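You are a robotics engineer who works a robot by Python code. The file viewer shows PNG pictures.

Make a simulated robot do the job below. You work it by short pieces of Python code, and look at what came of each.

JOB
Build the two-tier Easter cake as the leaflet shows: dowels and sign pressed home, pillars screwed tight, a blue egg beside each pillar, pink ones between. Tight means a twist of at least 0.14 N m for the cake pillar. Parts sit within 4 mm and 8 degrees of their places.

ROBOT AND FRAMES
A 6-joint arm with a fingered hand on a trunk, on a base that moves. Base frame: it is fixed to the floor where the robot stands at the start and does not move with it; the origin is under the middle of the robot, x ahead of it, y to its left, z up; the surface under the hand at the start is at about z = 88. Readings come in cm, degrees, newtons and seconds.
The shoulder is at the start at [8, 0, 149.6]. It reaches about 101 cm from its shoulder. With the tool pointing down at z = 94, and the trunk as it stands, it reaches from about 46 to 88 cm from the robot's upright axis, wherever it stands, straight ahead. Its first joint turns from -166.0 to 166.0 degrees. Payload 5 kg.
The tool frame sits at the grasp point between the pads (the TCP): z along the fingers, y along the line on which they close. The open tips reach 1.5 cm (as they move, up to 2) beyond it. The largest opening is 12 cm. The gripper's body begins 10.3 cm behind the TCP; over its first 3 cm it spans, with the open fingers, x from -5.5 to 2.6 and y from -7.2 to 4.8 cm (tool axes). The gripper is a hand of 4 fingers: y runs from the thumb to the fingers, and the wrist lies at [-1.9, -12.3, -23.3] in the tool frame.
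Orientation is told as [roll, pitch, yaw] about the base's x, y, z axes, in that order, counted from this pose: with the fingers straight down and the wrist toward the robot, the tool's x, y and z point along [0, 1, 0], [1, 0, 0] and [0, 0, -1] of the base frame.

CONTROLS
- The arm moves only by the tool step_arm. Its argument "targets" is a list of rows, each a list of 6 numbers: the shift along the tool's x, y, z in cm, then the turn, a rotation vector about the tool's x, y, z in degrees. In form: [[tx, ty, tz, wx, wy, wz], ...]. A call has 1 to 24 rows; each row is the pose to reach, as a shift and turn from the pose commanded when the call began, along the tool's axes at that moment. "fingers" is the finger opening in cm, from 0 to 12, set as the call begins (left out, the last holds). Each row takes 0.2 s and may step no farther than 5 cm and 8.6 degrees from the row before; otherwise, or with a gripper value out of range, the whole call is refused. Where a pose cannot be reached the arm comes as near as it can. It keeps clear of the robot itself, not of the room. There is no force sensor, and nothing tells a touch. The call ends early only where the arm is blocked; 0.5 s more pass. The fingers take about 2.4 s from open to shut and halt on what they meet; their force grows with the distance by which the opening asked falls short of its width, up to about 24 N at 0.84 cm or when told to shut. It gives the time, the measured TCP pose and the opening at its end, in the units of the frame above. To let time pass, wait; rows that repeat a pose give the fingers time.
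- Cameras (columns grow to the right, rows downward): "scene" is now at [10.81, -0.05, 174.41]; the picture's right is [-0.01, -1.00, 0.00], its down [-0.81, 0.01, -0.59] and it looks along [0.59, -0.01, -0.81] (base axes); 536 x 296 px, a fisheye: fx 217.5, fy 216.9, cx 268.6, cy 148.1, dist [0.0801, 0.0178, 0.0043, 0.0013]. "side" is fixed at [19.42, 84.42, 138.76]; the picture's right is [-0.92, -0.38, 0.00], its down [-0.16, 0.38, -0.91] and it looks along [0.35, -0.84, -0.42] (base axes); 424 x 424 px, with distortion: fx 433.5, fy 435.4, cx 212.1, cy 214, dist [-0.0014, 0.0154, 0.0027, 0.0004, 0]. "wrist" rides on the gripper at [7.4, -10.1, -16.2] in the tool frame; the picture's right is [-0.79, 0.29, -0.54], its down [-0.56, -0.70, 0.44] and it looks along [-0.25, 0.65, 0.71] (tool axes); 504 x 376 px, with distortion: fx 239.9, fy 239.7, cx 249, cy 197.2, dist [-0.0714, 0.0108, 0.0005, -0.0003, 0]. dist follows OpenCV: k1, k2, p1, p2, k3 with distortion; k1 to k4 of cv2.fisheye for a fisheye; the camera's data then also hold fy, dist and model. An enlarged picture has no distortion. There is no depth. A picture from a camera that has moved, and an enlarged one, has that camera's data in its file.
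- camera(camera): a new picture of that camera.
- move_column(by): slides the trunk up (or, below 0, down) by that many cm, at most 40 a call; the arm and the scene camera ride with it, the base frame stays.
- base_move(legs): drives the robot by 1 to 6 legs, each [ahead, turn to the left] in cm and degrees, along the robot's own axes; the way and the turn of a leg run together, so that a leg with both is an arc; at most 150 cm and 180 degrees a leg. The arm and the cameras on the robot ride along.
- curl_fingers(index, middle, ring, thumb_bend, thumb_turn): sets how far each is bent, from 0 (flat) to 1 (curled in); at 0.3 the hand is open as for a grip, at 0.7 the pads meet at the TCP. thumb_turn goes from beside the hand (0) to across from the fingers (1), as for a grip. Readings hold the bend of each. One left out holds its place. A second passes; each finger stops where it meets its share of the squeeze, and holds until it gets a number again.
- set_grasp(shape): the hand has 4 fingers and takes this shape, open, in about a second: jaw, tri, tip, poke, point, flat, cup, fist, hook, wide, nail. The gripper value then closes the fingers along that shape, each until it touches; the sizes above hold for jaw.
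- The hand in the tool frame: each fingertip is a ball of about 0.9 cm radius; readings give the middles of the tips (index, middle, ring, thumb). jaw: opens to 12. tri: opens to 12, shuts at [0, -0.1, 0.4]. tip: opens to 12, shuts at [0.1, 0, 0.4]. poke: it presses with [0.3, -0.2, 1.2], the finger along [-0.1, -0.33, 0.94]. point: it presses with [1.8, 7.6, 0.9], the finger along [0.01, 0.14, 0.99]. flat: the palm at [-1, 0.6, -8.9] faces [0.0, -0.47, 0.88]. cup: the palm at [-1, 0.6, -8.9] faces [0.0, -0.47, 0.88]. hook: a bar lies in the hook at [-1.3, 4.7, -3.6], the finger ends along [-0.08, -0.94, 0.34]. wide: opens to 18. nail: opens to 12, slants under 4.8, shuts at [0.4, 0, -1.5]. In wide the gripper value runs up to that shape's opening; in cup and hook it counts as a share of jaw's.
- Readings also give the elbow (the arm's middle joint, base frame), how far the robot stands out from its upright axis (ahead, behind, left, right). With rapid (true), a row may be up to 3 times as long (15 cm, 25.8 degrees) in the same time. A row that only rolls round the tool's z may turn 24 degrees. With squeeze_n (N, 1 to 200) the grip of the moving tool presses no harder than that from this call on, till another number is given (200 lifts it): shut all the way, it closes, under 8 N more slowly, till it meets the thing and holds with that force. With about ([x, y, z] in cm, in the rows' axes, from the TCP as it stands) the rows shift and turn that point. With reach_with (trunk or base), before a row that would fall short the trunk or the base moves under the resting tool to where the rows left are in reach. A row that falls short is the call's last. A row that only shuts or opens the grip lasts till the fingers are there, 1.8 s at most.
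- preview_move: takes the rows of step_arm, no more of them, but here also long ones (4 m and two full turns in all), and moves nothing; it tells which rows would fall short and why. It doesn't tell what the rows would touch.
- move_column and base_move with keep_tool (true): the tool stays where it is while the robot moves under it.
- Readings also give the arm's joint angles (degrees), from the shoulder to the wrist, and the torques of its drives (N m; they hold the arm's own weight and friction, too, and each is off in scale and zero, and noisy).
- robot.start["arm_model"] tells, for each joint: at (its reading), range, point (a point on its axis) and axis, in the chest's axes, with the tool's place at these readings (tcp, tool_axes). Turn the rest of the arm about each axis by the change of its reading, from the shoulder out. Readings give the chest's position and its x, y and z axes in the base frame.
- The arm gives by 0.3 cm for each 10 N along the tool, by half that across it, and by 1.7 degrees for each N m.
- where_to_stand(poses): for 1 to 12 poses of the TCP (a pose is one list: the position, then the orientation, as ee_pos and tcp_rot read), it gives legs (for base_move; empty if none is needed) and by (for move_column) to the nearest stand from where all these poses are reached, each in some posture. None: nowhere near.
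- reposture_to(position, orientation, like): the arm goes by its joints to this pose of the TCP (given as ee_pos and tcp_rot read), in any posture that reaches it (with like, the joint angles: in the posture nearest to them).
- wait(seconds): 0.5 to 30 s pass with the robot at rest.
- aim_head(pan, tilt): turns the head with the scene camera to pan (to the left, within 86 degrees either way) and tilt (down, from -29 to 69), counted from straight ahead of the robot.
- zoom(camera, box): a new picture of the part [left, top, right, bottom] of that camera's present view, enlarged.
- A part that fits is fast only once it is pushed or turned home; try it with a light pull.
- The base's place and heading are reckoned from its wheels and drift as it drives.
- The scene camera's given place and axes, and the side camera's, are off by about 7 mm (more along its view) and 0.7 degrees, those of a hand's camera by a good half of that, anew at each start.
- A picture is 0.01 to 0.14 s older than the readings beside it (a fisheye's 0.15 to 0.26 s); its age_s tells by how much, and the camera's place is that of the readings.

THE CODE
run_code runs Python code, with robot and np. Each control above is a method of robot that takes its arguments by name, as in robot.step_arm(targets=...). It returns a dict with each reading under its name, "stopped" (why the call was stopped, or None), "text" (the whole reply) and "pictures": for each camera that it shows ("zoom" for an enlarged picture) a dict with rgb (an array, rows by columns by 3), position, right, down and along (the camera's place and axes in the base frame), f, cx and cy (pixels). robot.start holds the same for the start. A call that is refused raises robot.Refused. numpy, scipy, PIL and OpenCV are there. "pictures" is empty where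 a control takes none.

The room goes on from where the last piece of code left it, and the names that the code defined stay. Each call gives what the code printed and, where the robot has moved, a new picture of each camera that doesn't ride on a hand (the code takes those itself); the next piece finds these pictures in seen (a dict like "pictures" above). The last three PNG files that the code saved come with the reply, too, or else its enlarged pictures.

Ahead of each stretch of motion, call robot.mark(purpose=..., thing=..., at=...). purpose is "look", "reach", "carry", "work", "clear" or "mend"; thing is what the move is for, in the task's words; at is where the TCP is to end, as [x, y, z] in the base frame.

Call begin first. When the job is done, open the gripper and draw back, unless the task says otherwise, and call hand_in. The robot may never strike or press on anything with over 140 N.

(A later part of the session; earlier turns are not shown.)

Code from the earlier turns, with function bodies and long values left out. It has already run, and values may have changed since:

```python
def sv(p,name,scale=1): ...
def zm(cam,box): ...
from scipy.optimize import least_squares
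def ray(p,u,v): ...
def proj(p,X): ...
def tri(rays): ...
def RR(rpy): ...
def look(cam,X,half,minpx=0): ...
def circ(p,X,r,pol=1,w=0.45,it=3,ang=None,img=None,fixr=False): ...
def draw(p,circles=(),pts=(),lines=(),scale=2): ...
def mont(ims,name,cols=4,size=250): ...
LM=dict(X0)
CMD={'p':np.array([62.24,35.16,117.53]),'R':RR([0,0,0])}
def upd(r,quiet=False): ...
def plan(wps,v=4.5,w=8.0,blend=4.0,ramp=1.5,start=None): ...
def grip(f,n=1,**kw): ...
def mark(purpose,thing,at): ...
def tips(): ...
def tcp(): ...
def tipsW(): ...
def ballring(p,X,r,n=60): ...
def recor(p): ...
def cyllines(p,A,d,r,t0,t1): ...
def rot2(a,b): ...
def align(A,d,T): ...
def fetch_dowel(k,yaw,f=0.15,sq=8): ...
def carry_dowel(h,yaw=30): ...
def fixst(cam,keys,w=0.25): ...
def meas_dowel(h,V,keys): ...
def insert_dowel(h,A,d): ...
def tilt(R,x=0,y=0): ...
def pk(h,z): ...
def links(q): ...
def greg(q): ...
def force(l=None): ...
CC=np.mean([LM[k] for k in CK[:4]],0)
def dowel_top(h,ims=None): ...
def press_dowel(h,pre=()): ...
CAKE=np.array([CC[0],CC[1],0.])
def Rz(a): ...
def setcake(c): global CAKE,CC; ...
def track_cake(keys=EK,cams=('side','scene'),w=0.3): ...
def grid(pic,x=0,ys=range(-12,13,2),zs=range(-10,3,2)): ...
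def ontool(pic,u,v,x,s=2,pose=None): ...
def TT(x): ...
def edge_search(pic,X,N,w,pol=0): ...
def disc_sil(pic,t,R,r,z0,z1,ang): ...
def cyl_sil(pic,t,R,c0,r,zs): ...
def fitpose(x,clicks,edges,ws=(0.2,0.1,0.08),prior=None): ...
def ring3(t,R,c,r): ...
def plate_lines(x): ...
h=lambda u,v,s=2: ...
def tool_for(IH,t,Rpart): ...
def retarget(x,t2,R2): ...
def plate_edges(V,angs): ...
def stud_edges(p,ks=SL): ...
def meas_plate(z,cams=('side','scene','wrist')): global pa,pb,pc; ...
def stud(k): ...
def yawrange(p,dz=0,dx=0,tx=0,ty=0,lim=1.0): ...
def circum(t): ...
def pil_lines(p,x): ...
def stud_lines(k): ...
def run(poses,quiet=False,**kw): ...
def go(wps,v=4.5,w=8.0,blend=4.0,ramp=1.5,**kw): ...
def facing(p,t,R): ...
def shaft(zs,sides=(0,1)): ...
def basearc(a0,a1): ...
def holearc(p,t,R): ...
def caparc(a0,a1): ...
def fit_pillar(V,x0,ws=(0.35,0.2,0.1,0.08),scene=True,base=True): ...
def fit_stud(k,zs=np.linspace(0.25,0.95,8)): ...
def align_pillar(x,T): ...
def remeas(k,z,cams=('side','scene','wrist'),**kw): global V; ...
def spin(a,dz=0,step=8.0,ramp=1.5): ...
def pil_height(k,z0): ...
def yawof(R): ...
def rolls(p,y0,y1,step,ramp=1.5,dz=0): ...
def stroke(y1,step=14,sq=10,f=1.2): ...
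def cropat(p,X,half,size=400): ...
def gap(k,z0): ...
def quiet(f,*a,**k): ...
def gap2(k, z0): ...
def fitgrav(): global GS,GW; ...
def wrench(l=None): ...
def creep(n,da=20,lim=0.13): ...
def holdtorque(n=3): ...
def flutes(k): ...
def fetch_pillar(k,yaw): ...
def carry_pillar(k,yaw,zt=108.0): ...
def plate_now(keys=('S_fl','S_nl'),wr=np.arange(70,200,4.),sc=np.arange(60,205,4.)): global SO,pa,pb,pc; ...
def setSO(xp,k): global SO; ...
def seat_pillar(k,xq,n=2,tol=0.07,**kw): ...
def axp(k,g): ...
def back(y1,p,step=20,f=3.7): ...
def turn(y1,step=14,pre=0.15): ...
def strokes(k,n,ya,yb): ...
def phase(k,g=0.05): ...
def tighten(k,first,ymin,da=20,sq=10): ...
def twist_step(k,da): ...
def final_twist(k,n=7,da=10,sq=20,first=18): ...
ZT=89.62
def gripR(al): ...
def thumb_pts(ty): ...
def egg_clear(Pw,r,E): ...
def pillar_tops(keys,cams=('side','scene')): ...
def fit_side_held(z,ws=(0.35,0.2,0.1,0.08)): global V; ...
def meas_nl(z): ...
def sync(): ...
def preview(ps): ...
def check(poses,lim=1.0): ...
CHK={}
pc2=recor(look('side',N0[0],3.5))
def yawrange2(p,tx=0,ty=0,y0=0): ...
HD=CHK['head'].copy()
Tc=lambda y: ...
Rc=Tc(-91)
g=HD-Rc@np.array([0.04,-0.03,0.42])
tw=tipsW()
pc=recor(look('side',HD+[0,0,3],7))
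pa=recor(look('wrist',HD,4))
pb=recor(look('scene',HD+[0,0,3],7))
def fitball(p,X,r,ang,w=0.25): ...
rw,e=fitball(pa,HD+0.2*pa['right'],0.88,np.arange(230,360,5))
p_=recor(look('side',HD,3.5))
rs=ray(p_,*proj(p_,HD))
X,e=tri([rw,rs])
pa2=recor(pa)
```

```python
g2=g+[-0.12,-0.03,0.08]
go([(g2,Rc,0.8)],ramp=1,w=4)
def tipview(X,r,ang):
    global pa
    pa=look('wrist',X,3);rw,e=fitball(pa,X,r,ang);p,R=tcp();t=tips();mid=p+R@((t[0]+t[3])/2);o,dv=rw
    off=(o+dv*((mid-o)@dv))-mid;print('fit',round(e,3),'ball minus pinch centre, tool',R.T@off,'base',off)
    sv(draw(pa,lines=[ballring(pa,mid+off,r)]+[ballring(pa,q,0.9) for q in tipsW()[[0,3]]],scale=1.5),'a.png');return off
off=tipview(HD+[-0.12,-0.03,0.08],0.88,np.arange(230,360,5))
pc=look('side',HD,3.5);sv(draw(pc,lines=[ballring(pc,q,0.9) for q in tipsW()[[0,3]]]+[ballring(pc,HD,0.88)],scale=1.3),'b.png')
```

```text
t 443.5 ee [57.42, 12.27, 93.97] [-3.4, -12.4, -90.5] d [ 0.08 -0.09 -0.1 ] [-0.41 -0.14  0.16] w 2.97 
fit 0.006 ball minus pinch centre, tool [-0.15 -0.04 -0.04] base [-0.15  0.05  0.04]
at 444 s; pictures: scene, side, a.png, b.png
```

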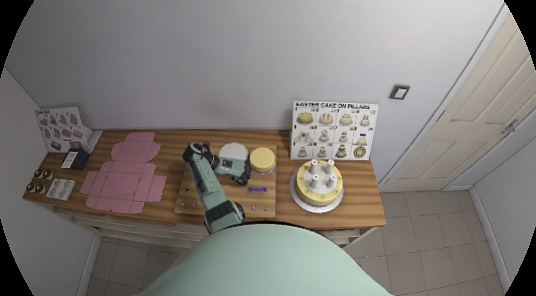

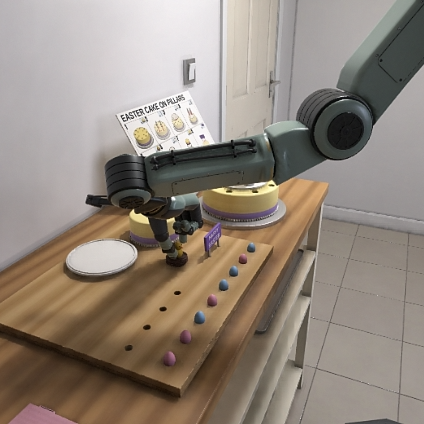

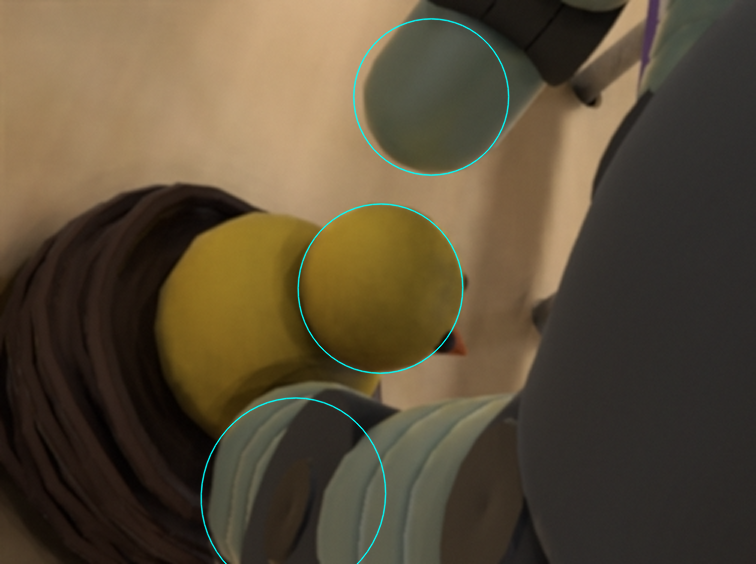

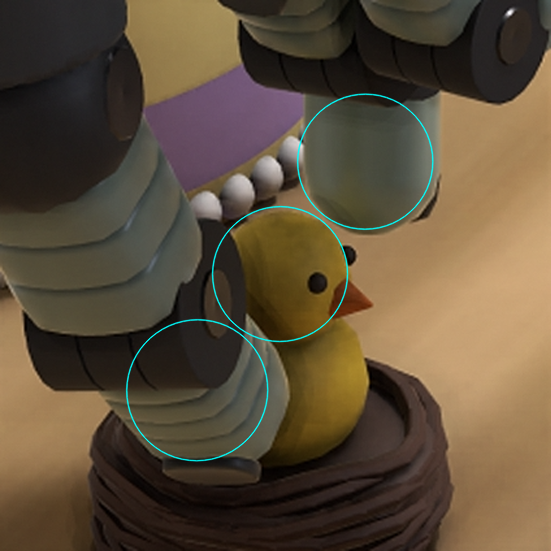

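```python
grip(1.0,squeeze_n=5);print(tips()[[0,3]])
mark('carry','chick',CC+[0,0,5])
go([(CMD['p']+[0,0,2.0],Tc(-86),0.7)],ramp=1);print(tips()[[0,3]])
pc=look('side',HD+[0,0,1],4);pa=look('wrist',HD+[0,0,1],4)
mont([pc['rgb'],pa['rgb']],'a.png',2,520)
```

```text
t 444.8 ee [57.41, 12.26, 93.94] [-3.4, -12.3, -90.5] d [ 0.07 -0.1  -0.13] [-0.31 -0.15  0.16] w 1.66 
[[ 0.17  1.46  0.46]
 [-0.02 -1.86  0.33]]
t 446.1 ee [57.35, 12.35, 95.96] [-3.4, -12.1, -85.3] d [ 0.01 -0.01 -0.11] [-0.1  -0.16  0.36] w 1.53 
[[ 0.17  1.46  0.46]
 [-0.02 -1.86  0.33]]
at 446 s; pictures: scene, side, a.png
```

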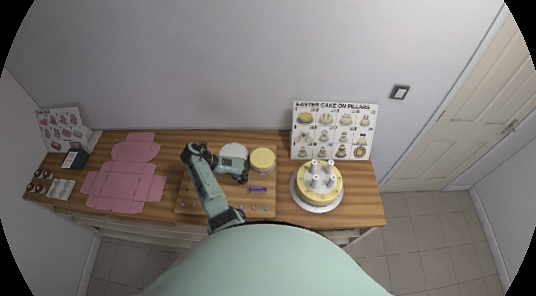

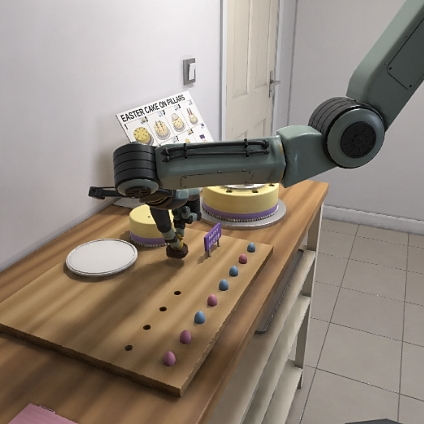

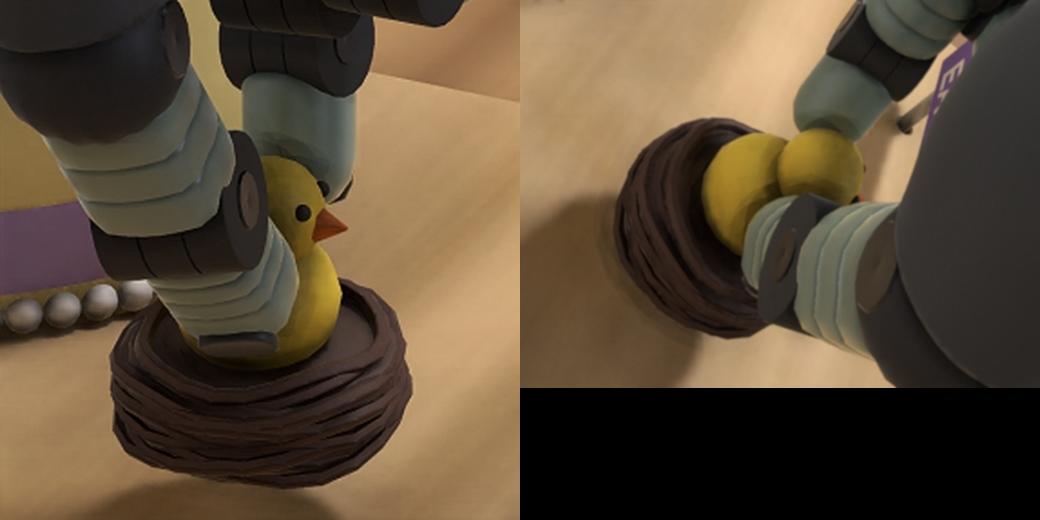

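```python
NB=np.array([57.72,12.32,ZT]);HL=HD-NB;BL=CHK['body']-NB;BK=CHK['beak']-NB
def hull_sil(circles,ang):
    # outline of a convex body made of horizontal rings, sampled by direction in the picture
    def fn(p,t,R):
        th=np.radians(np.arange(0,360,3.));Ls=np.vstack([np.stack([c[0]+r*np.cos(th),c[1]+r*np.sin(th),z+0*th],1) for c,z,r in circles])
        uv=proj(p,t+Ls@R.T);a=np.radians(ang);D=np.stack([np.cos(a),np.sin(a)],1);k=(uv@D.T).argmax(0)
        return Ls[k],(D[:,:1]*p['right']+D[:,1:]*p['down'])@R
    return fn
def sph(c,r): return [(c,c[2]+r*np.sin(a),r*np.cos(a)) for a in np.radians(np.arange(-85,90,6))]
NEST=[((0,0),0.1,2.05),((0,0),0.35,2.25),((0,0),0.7,2.37),((0,0),1.15,2.33),((0,0),1.5,2.05)]
x0=np.r_[NB,0,0,0];x=fitpose(x0,[],[(pc2,hull_sil(NEST,np.arange(-30,210,6.))),(pb,hull_sil(NEST,np.arange(0,360,8.)))],prior=(x0,np.array([1,1,.01,.01,.01,.01])))
def chick_lines(p,x):
    t,R=TT(x);L,_=hull_sil(NEST,np.arange(0,361,6.))(p,t,R)
    return [t+L@R.T,ballring(p,t+R@HL,0.88),ballring(p,t+R@BL,1.32),[t+R@HL,t+R@BK]]
x0=np.r_[NB+[0,0,2],0,0,5]
ed=[(pc,hull_sil(NEST,np.arange(-30,200,6.))),(pa,hull_sil(NEST,np.arange(80,290,6.))),(pa,hull_sil(sph(HL,0.88),np.r_[np.arange(170,250,8.),np.arange(330,390,8.)])),(pa,hull_sil(sph(BL,1.32),np.arange(140,270,8.)))]
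xc=fitpose(x0,[(pc,BK,h(346,228,520/424))],ed,ws=(0.45,0.3,0.15,0.1),prior=(x0,np.array([1,1,1,20,20,5])))
mont([draw(p,lines=chick_lines(p,xc)) for p in (pc,pa)],'a.png',2,520)
```

```text
pose [57.79 12.24 89.62  0.   -0.   -0.  ] click [] edges [(31, np.float64(-0.024), np.float64(0.037)), (32, np.float64(-0.013), np.float64(0.029))]
pose [57.62 12.23 91.53  1.03 -1.81  8.01] click [0.18 0.03] edges [(33, np.float64(-0.009), np.float64(0.039)), (32, np.float64(0.003), np.float64(0.018)), (18, np.float64(0.013), np.float64(0.018)), (10, np.float64(0.026), np.float64(0.037))]
at 446 s; pictures: a.png
```

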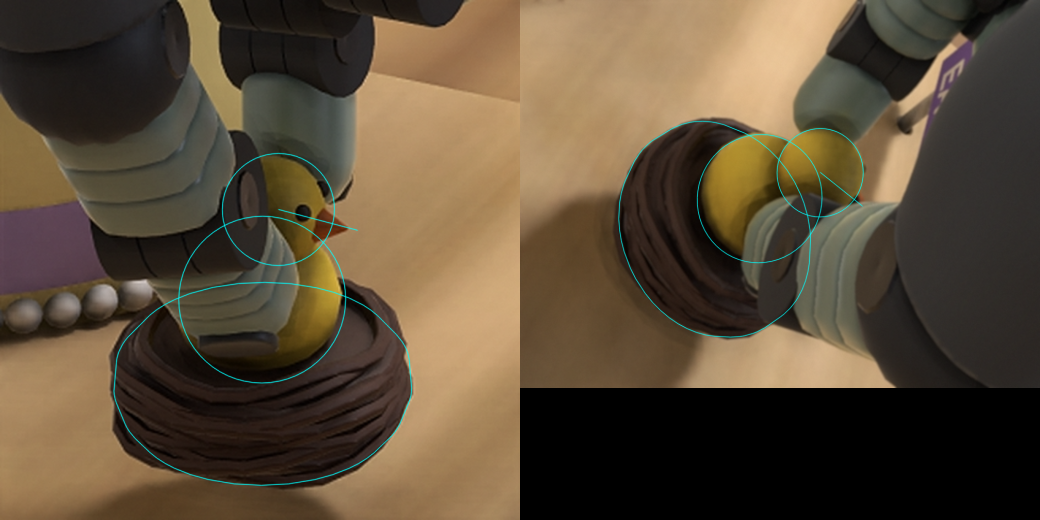

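```python
track_cake();T4=pillar_tops(['fr','nr','fl','nl'],cams=('scene',));PC=np.mean(list(T4.values()),0);print(PC)
Rf=Tc(-90.4);off_=g2-np.array([57.76,12.28,ZT]);pf=np.r_[CC[:2],97.33]+off_
c=CMD['p'].copy()
go([(np.r_[c[:2],100],Tc(-74),1.5),(np.r_[c[0],c[1]-2,105],Tc(-64),2.5),(np.r_[56.5,-3,110.4],Tc(-62),3),(np.r_[pf[0],-14,110.4],Tc(-80),3),(np.r_[pf[:2],110.4],Rf,2.2),(pf+[0,0,4.5],Rf,1.2)],blend=1.2,w=6,ramp=2)
print(tips()[[0,3]])
track_cake(cams=('side','scene','wrist'));M=CC+[0,0,8]
V=[recor(look(c_,M,hh)) for c_,hh in (('wrist',6),('side',8),('scene',8))]
x0=np.r_[CC[:2],97.33+4.5,0,0,0.6]
mont([draw(p,lines=chick_lines(p,x0)) for p in V],'a.png',2,520)
```

```text
cake [ 55.51 -22.57   0.73] change [-0.    0.01  0.04] n {'side': 3, 'scene': 7} maxres 0.061
fr [ 59.08 -26.28 104.81] [-0.   -0.06  7.53] []
nr [ 51.85 -26.1  104.81] [-0.02  0.04  7.53] []
fl [ 59.27 -19.06 104.81] [ 0.12 -0.05  7.53] []
nl [ 52.02 -18.89 104.81] [0.08 0.04 7.53] []
[ 55.56 -22.58 104.81]
t 451.2 ee [54.99, -22.54, 106.34] [-3.7, -12.0, -89.6] d [-0.1  -0.04  0.06] [-0.01  0.14  0.4 ] w 1.58 
[[ 0.17  1.67  0.56]
 [-0.01 -1.75  0.31]]
cake [ 55.51 -22.58   0.68] change [-0.   -0.01 -0.04] n {'side': 6, 'scene': 6, 'wrist': 5} maxres 0.02
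at 451 s; pictures: scene, side, a.png
```

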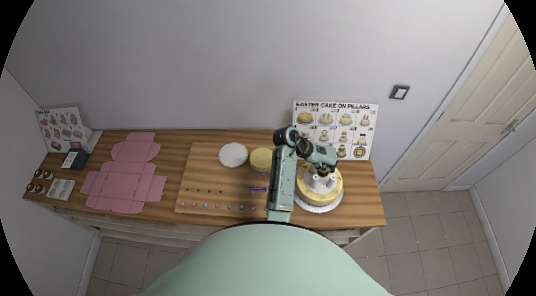

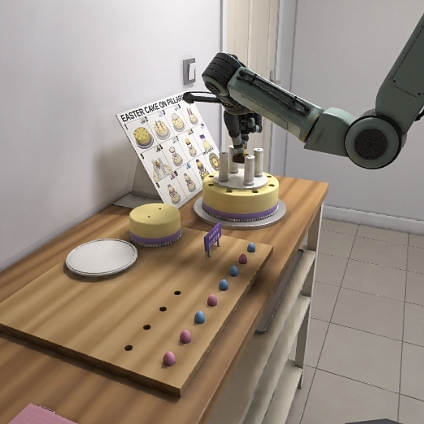

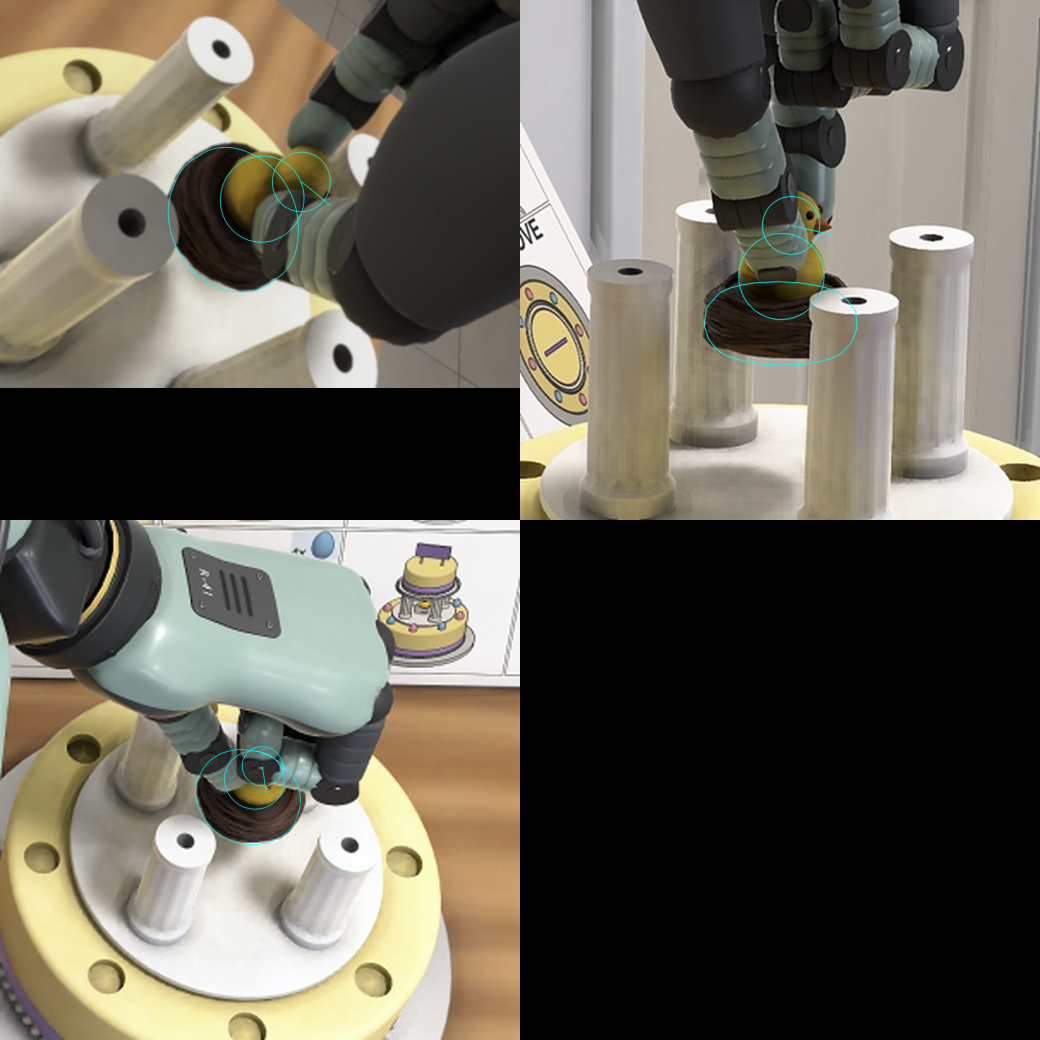

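```python
def fit_chick(x0,V,side=np.arange(95,200,6.),wr=np.r_[np.arange(80,150,6.),np.arange(215,290,6.)],sc=np.arange(0,185,8.),ws=(0.35,0.2,0.12)):
    ed=[(V[1],hull_sil(NEST,side)),(V[0],hull_sil(NEST,wr)),(V[2],hull_sil(NEST,sc))]
    return fitpose(x0,[],ed,ws=ws,prior=(x0,np.array([1,1,1,1.5,1.5,.1])))
xc=fit_chick(x0+[0,0,0.2,0,0,0],V);e=xc[:3]-np.r_[CC[:2]+[0.01,-0.01],97.33];print(e)
pt=CMD['p']-e
go([(pt+[0,0,1.2],Rf,1.0),(pt+[0,0,0.25],Rf,0.5)],blend=0.3,ramp=1);F0=force()[0];print(F0)
run([(pt-[0,0,0.06],Rf)]);print(force()[0],tips()[[0,3]])
track_cake(cams=('side','scene','wrist'));M=CC+[0,0,5]
V=[recor(look(c_,M,hh)) for c_,hh in (('wrist',6),('side',7),('scene',7))]
xc=fit_chick(np.r_[CC[:2],97.33,0,0,0.6],V)
mont([draw(p,lines=chick_lines(p,xc)) for p in V],'a.png',2,520)
```

```text
pose [ 55.53 -22.71 101.93  -2.07  -0.52   0.6 ] click [] edges [(15, np.float64(-0.013), np.float64(0.052)), (25, np.float64(0.002), np.float64(0.018)), (22, np.float64(-0.017), np.float64(0.034))]
[ 0.01 -0.11  4.6 ]
t 452.9 ee [55.18, -22.46, 101.98] [-3.7, -12.0, -89.6] d [ 0.1  -0.08  0.05] [-0.01  0.14  0.4 ] w 1.58 
[-0.03  0.89 -0.02]
t 453.5 ee [55.17, -22.47, 101.72] [-3.7, -12.1, -89.6] d [ 0.09 -0.09  0.1 ] [-0.11  0.14  0.4 ] w 1.59 
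[ 0.21 -0.13  0.51] [[ 0.17  1.67  0.56]
 [-0.01 -1.75  0.31]]
cake [ 55.51 -22.58   0.71] change [-0.    0.    0.02] n {'side': 6, 'scene': 5, 'wrist': 5} maxres 0.021
pose [ 55.57 -22.57  97.16   3.66   0.21   0.6 ] click [] edges [(14, np.float64(0.007), np.float64(0.033)), (20, np.float64(-0.014), np.float64(0.025)), (19, np.float64(-0.014), np.float64(0.026))]
at 453 s; pictures: scene, side, a.png
```

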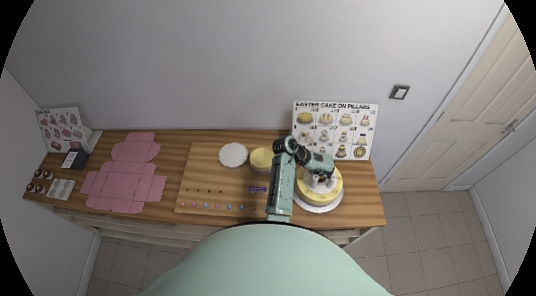

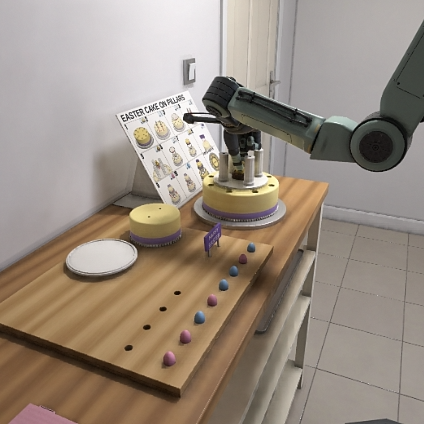

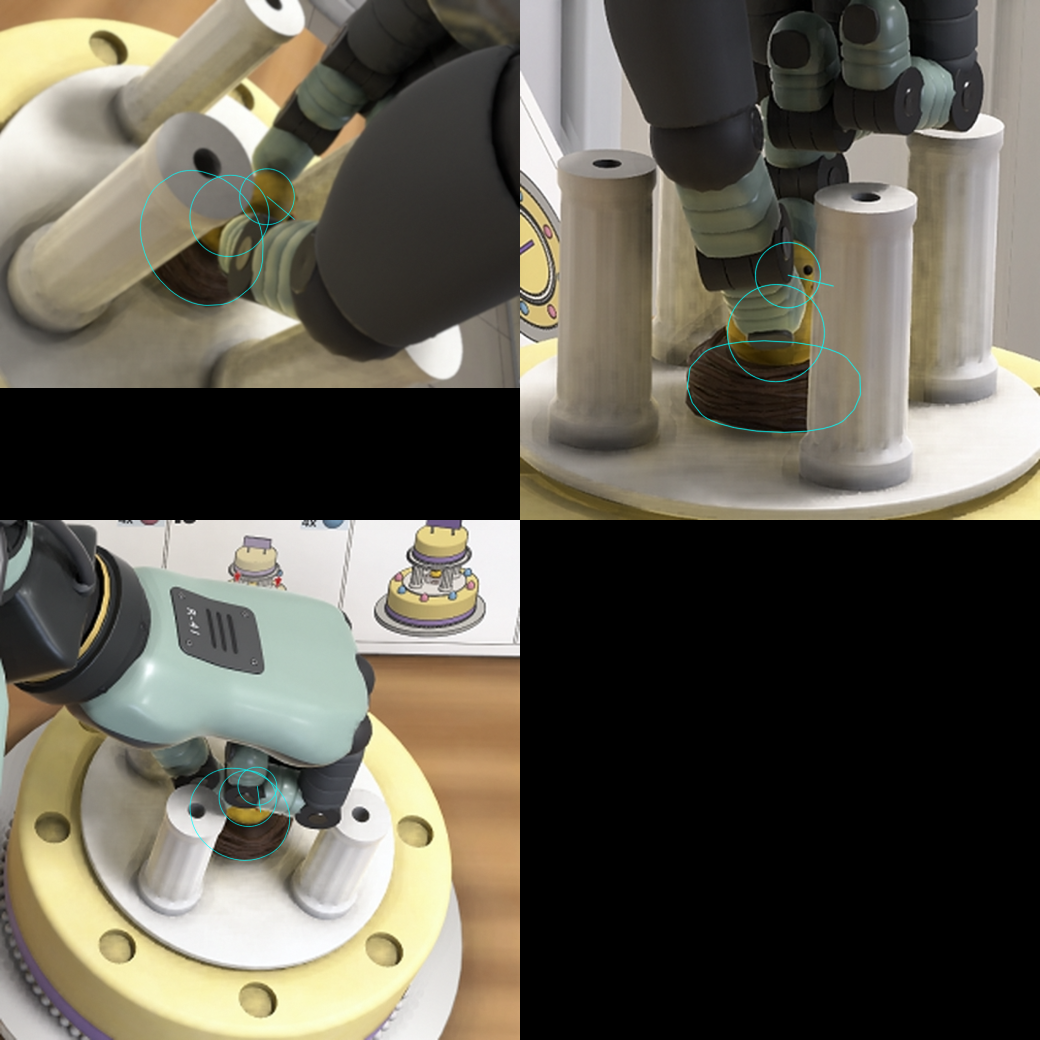

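```python
mark('clear','chick',CMD['p']+[0,0,7]);grip(2.8,quiet=True)
go([(CMD['p']+[0,0,2],None,1.2),(CMD['p']+[0,0,7.3],None,2.2)],ramp=1)
track_cake(cams=('side','scene','wrist'));V=[recor(look(c_,CC+[0,0,3],hh)) for c_,hh in (('wrist',5),('side',6),('scene',6))]
xc=fit_chick(np.r_[CC[:2],97.33,0,0,0.6],V)
mont([draw(p,lines=chick_lines(p,xc)) for p in V],'a.png',3,345)
U0=np.array([72.75,18.15,91.0]);pd=recor(look('side',U0,9))
x0=np.r_[U0,0,0,0]
for r_,z0,z1 in ((7.5,-.37,-.03),):
    xu=fitpose(x0,[],[(pd,lambda p,t,R:disc_sil(p,t,R,r_,z0,z1,np.r_[np.arange(20,215,4.)]))],ws=(0.4,0.2,0.1),prior=(x0,np.array([1,1,.005,.01,.01,.01])))
t,R=TT(xu);pz=recor(look('side',t+[-5,5,0],2.5));sv(draw(pz,lines=[ring3(t,R,[0,0,0],7.5),ring3(t,R,[0,0,-.4],7.5),ring3(t,R,[0,0,.2],7.2)],scale=1.6),'b.png');sv(draw(pd,lines=[ring3(t,R,[0,0,0],7.5),ring3(t,R,[0,0,-.4],7.5)],scale=1.8),'c.png')
```

```text
t 456.4 ee [55.23, -22.55, 109.07] [-3.4, -12.0, -90.1] d [ 0.15 -0.17  0.15] [-0.01 -0.15 -0.04] w 2.63 
cake [ 55.51 -22.58   0.71] change [ 0.  0. -0.] n {'side': 5, 'scene': 6, 'wrist': 5} maxres 0.021
pose [ 55.59 -22.78  97.11  -5.66   1.04   0.6 ] click [] edges [(16, np.float64(-0.011), np.float64(0.028)), (24, np.float64(-0.001), np.float64(0.02)), (19, np.float64(-0.009), np.float64(0.021))]
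pose [72.7  18.22 91.   -0.    0.   -0.  ] click [] edges [(49, np.float64(0.001), np.float64(0.007))]
at 456 s; pictures: scene, side, a.png, b.png, c.png
```

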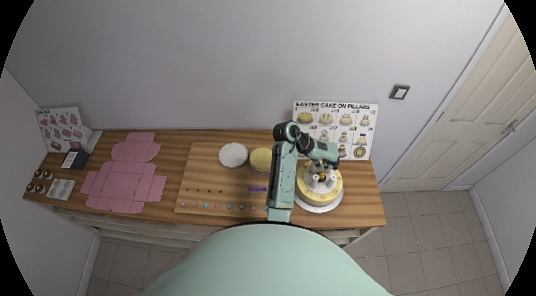

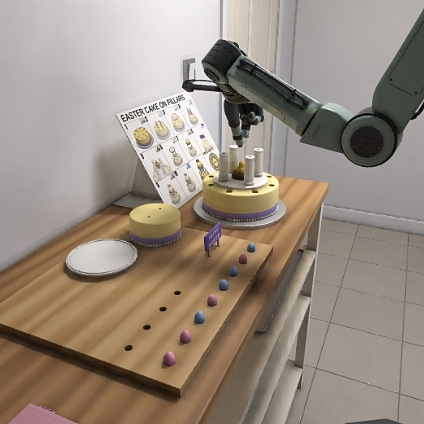

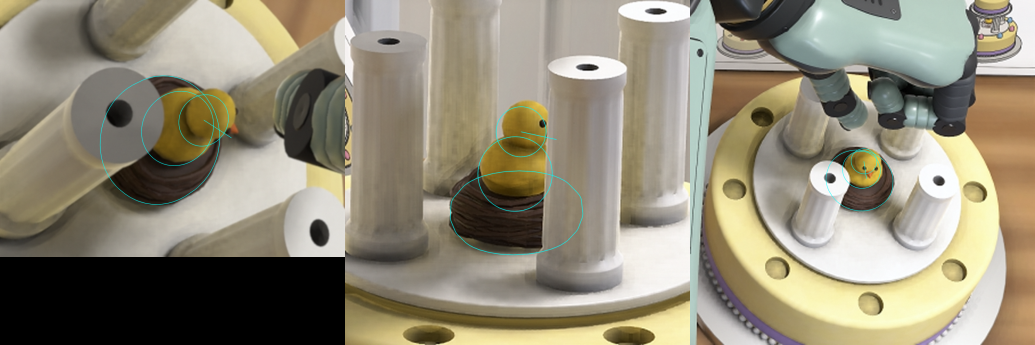

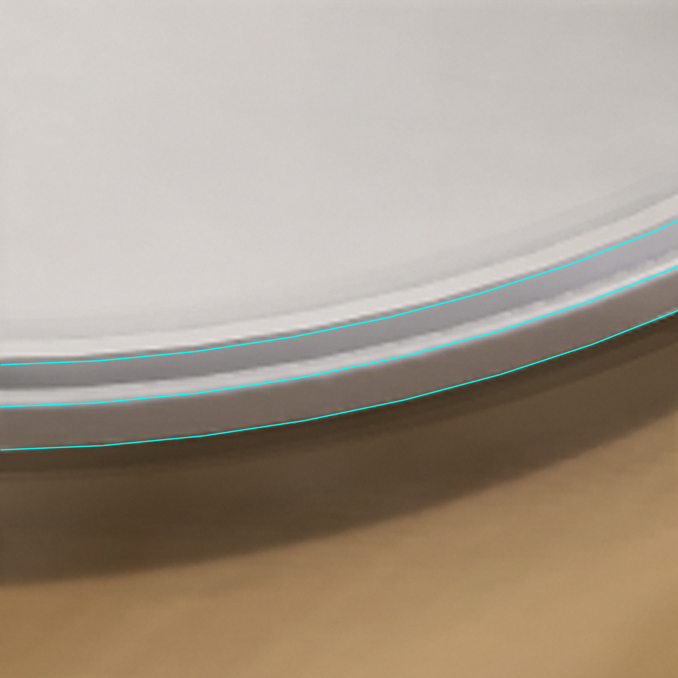

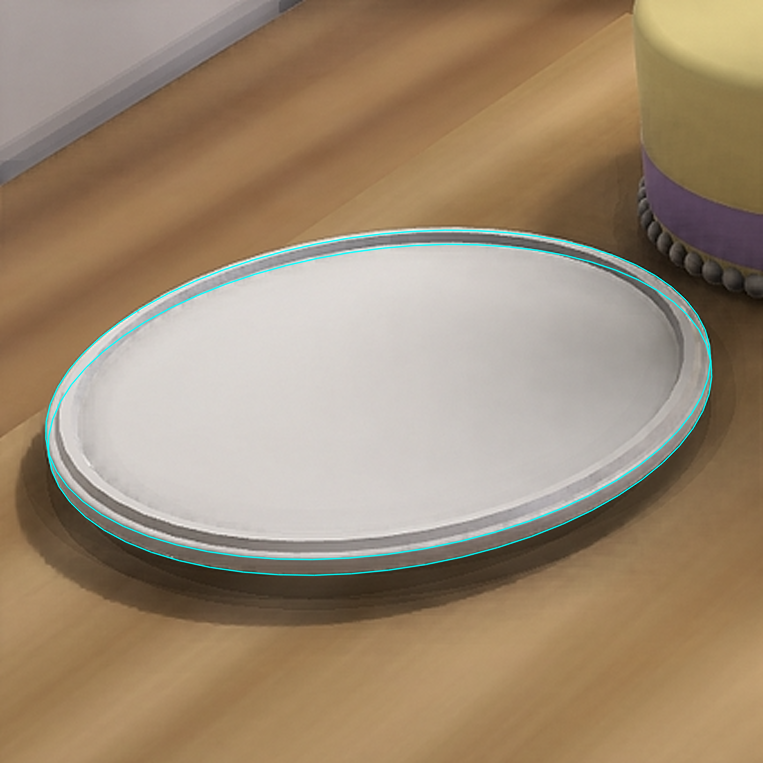

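```python
import inspect
a=robot.camera(camera='scene')['pictures']['scene']['rgb']; b=robot.camera(camera='side')['pictures']['side']['rgb']; c=robot.camera(camera='wrist')['pictures']['wrist']['rgb']
from PIL import Image
Image.fromarray(a).resize((1072,592)).save('a.png');Image.fromarray(b).resize((848,848)).save('b.png');Image.fromarray(c).resize((1008,752)).save('c.png')
print(LM)
print(tcp())
```

```text
{'D1': array([53.  , 38.95, 96.17]), 'D2': array([52.84, 33.45, 96.17]), 'D3': array([52.68, 27.95, 96.17]), 'D4': array([52.53, 22.45, 96.17]), 'P1': array([62.35, 36.66, 97.11]), 'P2': array([59.82, 32.26, 97.1 ]), 'P3': array([48.86, 22.41, 97.1 ]), 'P4': array([48.87, 12.89, 97.1 ]), 'h1': array([68.07,  5.73, 95.63]), 'h2': array([67.93,  0.7 , 95.61]), 'H_fl': array([ 59.16, -19.01,  96.53]), 'H_fr': array([ 59.08, -26.23,  96.52]), 'H_nl': array([ 51.95, -18.93,  96.52]), 'H_nr': array([ 51.87, -26.15,  96.52]), 'S_fl': array([76.86, 37.64, 92.18]), 'S_fr': array([76.68, 30.46, 92.23]), 'S_nl': array([69.6 , 37.92, 92.27]), 'S_nr': array([69.44, 30.72, 92.2 ]), 'E_f': array([ 64.31, -22.68,  96.52]), 'E_fr': array([ 61.66, -28.88,  96.52]), 'E_r': array([ 55.42, -31.39,  96.52]), 'E_nr': array([ 49.21, -28.74,  96.52]), 'E_n': array([ 46.71, -22.48,  96.52]), 'E_nl': array([ 49.36, -16.29,  96.52]), 'E_l': array([ 55.6 , -13.79,  96.52]), 'E_fl': array([ 61.8 , -16.43,  96.52]), 'i@1': array([53.95, 41.39, 99.37]), 'm@1': array([55.14, 39.44, 99.32]), 't@1': array([50.4 , 38.18, 99.44]), 'H_fl_old': array([ 58.98, -19.04,  96.53]), 'H_fr_old': array([ 58.81, -26.26,  96.52]), 'H_nl_old': array([ 51.77, -18.88,  96.52]), 'H_nr_old': array([ 51.6 , -26.09,  96.52]), 'E_f_old': array([ 64.09, -22.78,  96.52]), 'E_fr_old': array([ 61.36, -28.94,  96.52]), 'E_r_old':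 array([ 55.09, -31.37,  96.52]), 'E_nr_old': array([ 48.91, -28.65,  96.52]), 'E_n_old': array([ 46.48, -22.36,  96.52]), 'E_nl_old': array([ 49.21, -16.21,  96.52]), 'E_l_old': array([ 55.49, -13.78,  96.52]), 'E_fl_old': array([ 61.65, -16.5 ,  96.52]), 'T1': array([53.  , 38.95, 89.62]), 'T2': array([52.84, 33.45, 89.62]), 'T3': array([52.68, 27.95, 89.62]), 'T4': array([52.53, 22.45, 89.62]), 'Pfr': array([ 59.08, -26.28, 104.81]), 'Pnr': array([ 51.85, -26.1 , 104.81]), 'Pfl': array([ 59.27, -19.06, 104.81]), 'Pnl': array([ 52.02, -18.89, 104.81])}
(array([ 55.23, -22.55, 109.07]), array([[ 1.  , -0.  , -0.06],
       [-0.01, -0.98, -0.21],
       [-0.06,  0.21, -0.98]]))
at 456 s; pictures: a.png, b.png, c.png
```

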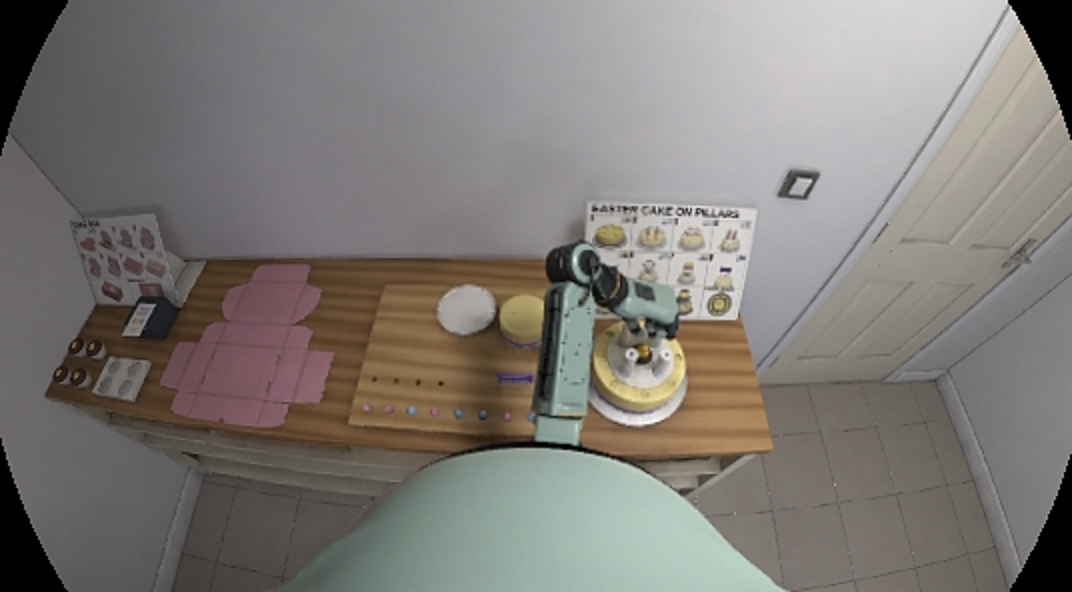

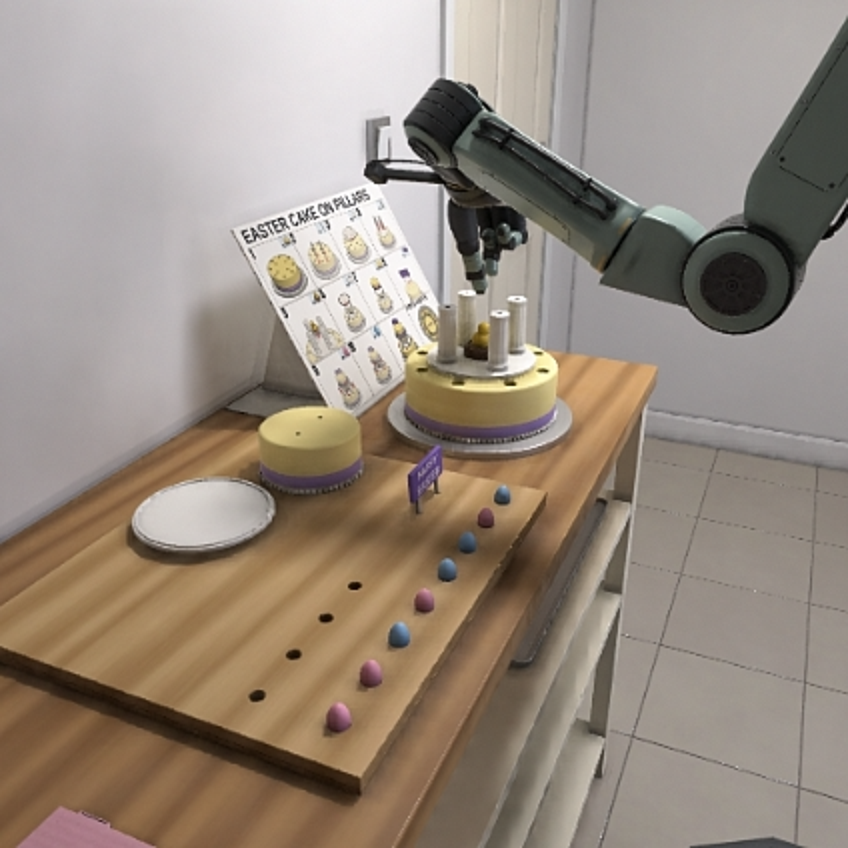

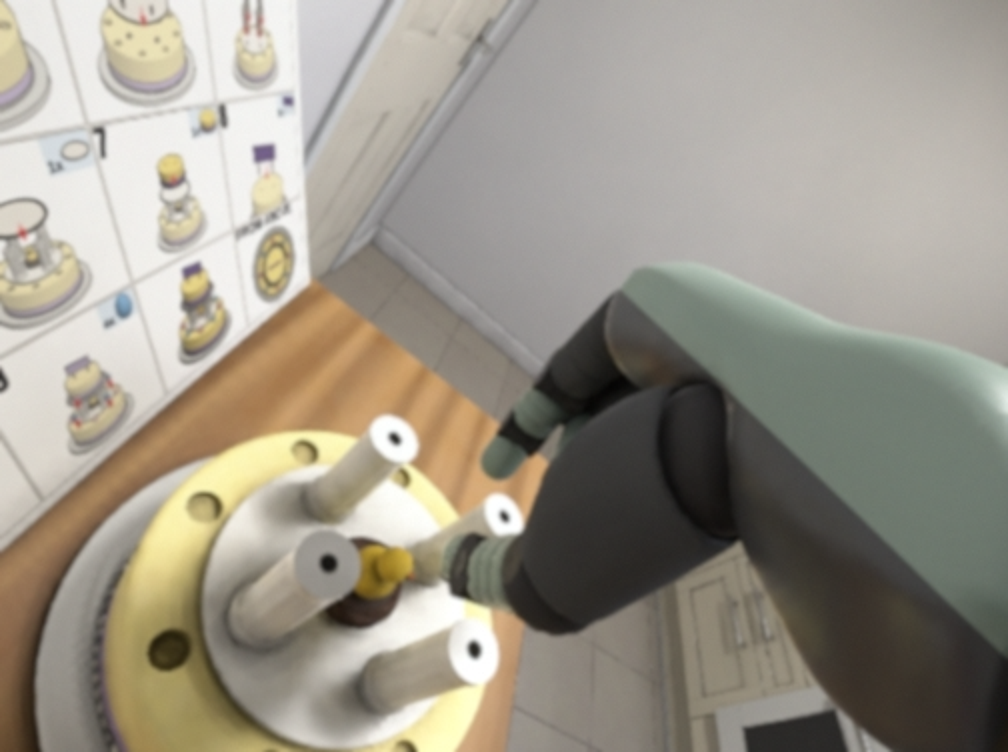

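```python
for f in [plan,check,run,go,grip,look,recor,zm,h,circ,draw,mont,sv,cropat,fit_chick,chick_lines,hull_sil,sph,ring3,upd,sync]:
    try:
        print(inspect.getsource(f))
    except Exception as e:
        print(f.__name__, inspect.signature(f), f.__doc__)
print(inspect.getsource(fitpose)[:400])
A=look('side',np.array([72.7,18.2,90.8]),10);B=look('scene',np.array([71,12,91]),16)
Cc=look('wrist',np.array([55.5,-22.6,99]),7)
Image.fromarray(A['rgb']).save('a.png');Image.fromarray(B['rgb']).save('b.png');Image.fromarray(Cc['rgb']).save('c.png')
```

```text
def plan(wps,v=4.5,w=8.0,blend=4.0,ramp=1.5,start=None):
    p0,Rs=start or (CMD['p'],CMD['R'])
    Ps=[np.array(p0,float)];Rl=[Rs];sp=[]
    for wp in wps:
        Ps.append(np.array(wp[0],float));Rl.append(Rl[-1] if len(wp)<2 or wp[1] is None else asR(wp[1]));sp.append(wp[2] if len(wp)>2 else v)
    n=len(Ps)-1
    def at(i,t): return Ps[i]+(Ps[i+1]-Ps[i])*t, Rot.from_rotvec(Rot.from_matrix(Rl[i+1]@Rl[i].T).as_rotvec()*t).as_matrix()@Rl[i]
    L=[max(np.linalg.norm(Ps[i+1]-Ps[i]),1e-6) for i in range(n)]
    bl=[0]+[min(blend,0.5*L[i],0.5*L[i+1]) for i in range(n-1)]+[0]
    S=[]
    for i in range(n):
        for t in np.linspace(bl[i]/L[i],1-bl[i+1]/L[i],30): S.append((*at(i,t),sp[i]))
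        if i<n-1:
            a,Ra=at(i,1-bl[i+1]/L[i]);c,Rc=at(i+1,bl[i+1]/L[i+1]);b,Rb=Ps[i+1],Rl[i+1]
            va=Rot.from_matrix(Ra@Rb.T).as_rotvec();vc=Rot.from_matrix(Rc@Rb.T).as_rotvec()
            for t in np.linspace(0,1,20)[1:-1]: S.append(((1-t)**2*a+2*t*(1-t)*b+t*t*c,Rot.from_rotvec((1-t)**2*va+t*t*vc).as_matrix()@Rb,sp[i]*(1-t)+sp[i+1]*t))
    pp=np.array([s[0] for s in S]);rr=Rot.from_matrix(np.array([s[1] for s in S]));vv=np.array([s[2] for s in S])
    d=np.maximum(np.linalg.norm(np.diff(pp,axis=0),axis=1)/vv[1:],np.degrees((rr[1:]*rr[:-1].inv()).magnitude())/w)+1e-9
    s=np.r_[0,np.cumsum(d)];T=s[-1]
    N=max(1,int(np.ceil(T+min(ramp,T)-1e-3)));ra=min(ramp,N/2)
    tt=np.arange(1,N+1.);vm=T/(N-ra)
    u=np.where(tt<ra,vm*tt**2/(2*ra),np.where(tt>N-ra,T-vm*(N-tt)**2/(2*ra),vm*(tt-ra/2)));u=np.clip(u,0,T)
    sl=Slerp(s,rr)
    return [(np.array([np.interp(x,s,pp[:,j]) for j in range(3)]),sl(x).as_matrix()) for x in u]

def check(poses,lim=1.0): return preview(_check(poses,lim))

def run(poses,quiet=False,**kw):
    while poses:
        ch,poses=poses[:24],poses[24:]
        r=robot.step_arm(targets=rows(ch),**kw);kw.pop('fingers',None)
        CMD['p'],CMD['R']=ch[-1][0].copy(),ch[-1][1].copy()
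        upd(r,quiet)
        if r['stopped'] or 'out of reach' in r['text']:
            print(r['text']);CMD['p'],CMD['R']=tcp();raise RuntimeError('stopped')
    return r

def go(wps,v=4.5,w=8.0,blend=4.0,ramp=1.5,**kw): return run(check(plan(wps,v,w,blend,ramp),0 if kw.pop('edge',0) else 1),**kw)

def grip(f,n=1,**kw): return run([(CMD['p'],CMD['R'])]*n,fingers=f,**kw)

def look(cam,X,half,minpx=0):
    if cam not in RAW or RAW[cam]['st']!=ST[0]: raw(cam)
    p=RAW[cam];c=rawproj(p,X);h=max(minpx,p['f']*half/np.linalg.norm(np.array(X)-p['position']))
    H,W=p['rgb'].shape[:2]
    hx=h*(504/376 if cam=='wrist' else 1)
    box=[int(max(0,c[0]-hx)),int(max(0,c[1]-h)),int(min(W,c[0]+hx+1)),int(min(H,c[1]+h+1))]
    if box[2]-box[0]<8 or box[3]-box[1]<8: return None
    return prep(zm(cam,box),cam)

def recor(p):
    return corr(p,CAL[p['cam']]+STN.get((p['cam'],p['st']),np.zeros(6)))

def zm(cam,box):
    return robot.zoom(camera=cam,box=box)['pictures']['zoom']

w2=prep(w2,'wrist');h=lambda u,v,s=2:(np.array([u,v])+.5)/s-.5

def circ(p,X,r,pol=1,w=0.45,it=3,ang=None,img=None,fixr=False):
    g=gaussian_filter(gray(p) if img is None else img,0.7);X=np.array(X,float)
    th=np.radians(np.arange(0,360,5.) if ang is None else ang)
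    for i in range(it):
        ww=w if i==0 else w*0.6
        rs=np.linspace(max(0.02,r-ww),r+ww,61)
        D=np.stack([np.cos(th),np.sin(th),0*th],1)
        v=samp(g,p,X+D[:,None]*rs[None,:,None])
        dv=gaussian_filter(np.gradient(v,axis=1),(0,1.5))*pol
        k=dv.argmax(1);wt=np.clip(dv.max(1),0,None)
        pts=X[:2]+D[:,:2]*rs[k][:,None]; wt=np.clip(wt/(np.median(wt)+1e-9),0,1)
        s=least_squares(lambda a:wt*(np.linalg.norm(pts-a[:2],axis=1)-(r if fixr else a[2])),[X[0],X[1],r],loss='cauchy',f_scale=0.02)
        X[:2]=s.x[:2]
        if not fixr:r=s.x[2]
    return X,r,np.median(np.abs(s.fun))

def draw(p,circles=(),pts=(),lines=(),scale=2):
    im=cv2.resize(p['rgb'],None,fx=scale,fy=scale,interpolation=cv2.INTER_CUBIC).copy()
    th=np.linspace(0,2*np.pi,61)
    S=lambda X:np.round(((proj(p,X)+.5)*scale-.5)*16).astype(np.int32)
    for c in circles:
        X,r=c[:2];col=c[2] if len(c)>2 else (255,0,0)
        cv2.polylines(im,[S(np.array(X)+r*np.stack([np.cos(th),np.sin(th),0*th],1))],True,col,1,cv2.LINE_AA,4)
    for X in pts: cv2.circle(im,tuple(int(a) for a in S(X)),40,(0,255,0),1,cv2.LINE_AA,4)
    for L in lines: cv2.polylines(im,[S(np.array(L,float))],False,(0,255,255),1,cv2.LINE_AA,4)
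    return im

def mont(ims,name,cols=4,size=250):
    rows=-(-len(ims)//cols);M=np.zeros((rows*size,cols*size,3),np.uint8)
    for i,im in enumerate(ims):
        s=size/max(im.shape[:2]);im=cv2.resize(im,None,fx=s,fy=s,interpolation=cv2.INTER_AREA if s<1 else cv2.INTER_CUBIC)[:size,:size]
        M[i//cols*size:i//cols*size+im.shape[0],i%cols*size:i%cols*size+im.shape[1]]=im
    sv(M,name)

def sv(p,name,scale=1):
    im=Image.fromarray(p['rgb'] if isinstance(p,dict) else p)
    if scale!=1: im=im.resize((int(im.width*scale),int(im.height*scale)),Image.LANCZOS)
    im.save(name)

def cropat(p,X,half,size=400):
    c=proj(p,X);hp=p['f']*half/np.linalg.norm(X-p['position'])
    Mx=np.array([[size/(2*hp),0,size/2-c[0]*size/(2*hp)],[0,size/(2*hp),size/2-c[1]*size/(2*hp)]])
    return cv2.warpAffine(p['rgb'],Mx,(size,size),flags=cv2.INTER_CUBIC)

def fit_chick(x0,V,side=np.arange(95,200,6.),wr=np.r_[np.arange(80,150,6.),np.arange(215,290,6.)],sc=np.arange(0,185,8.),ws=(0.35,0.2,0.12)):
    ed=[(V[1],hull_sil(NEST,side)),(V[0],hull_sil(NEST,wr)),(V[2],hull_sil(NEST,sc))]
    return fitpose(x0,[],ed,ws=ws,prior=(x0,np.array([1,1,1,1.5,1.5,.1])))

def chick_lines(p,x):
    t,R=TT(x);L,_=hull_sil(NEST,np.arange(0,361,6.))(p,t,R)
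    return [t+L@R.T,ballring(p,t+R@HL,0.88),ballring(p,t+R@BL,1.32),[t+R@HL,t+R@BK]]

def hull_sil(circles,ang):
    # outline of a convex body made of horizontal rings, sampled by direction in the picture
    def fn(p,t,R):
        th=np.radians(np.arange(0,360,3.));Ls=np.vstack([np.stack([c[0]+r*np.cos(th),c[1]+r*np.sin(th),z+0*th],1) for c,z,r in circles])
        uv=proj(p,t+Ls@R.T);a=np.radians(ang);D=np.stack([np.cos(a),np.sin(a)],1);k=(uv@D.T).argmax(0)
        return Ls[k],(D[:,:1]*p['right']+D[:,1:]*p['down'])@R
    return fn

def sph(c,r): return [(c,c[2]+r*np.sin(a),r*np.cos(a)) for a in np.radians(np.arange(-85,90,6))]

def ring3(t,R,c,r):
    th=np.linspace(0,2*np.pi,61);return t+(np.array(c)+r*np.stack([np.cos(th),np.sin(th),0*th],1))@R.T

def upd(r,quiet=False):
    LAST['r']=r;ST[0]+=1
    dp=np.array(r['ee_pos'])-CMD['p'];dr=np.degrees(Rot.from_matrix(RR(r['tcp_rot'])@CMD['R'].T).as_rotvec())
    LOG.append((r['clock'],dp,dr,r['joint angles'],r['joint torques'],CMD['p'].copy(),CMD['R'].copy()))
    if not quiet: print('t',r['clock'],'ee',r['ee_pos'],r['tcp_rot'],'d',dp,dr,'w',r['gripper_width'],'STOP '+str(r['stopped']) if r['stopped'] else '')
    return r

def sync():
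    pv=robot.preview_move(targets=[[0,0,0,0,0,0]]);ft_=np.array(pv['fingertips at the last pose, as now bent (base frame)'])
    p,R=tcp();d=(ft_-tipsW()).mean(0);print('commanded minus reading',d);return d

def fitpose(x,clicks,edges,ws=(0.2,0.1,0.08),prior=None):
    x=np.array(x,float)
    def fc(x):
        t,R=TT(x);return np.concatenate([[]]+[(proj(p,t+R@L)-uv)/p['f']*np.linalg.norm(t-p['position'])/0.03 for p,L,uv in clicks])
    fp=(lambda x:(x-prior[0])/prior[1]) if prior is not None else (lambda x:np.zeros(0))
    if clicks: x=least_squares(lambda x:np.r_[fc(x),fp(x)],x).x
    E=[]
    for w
at 456 s; pictures: a.png, b.png, c.png
```

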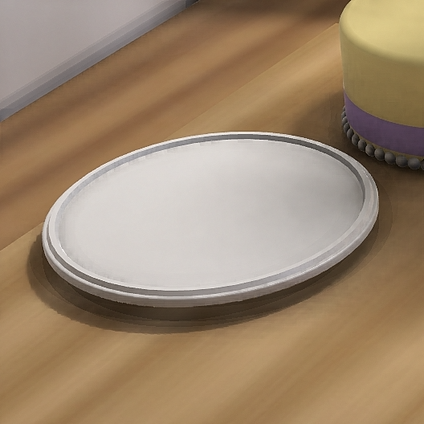

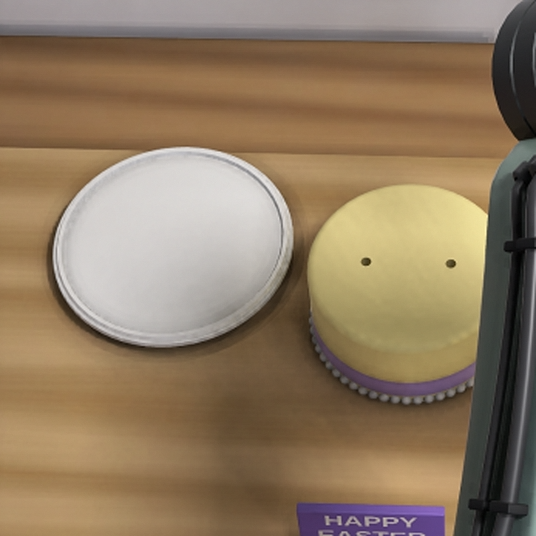

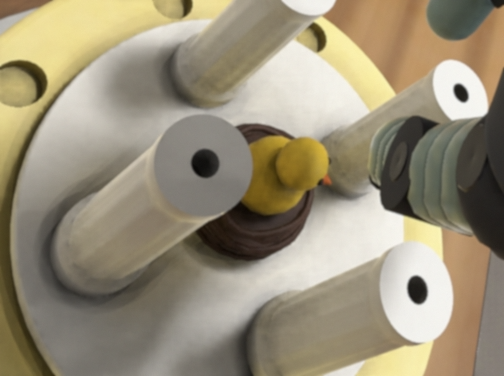

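```python
track_cake(cams=('side','scene','wrist'))
PT=pillar_tops(['fr','nr','fl','nl'],cams=('side','scene','wrist'))
V=[recor(look(c,np.array([55.55,-22.6,99.5]),3.5,m)) for c,m in (('wrist',30),('side',32),('scene',40))]
x=np.array([CC[0],CC[1],97.33,0,0,-0.6])
print(CC,CAKE,HL,BL,NEST)
mont([draw(p,lines=chick_lines(p,x)) for p in V],'a.png',3,600)
```

```text
cake [ 55.51 -22.58   0.71] change [-0.  0. -0.] n {'side': 5, 'scene': 6, 'wrist': 5} maxres 0.021
fr scene bad 0.4233143046339676 0.013668665278828929
fr [ 59.01 -26.29 104.84] [-0.07 -0.06  7.56] [0. 0.]
nr [ 51.81 -26.1  104.85] [-0.05  0.05  7.57] [0.01 0.01 0.01]
fl scene bad 0.3228492180586887 0.025403035925670676
fl [ 59.2  -19.08 104.85] [ 0.04 -0.07  7.57] [0.01 0.01]
nl [ 52.   -18.89 104.84] [0.05 0.04 7.57] [0.01 0.01 0.01]
[ 55.51 -22.58  96.52] [ 55.51 -22.58   0.71] [-0.25  0.01  3.96] [ 0.02 -0.01  2.29] [((0, 0), 0.1, 2.05), ((0, 0), 0.35, 2.25), ((0, 0), 0.7, 2.37), ((0, 0), 1.15, 2.33), ((0, 0), 1.5, 2.05)]
at 456 s; pictures: a.png
```

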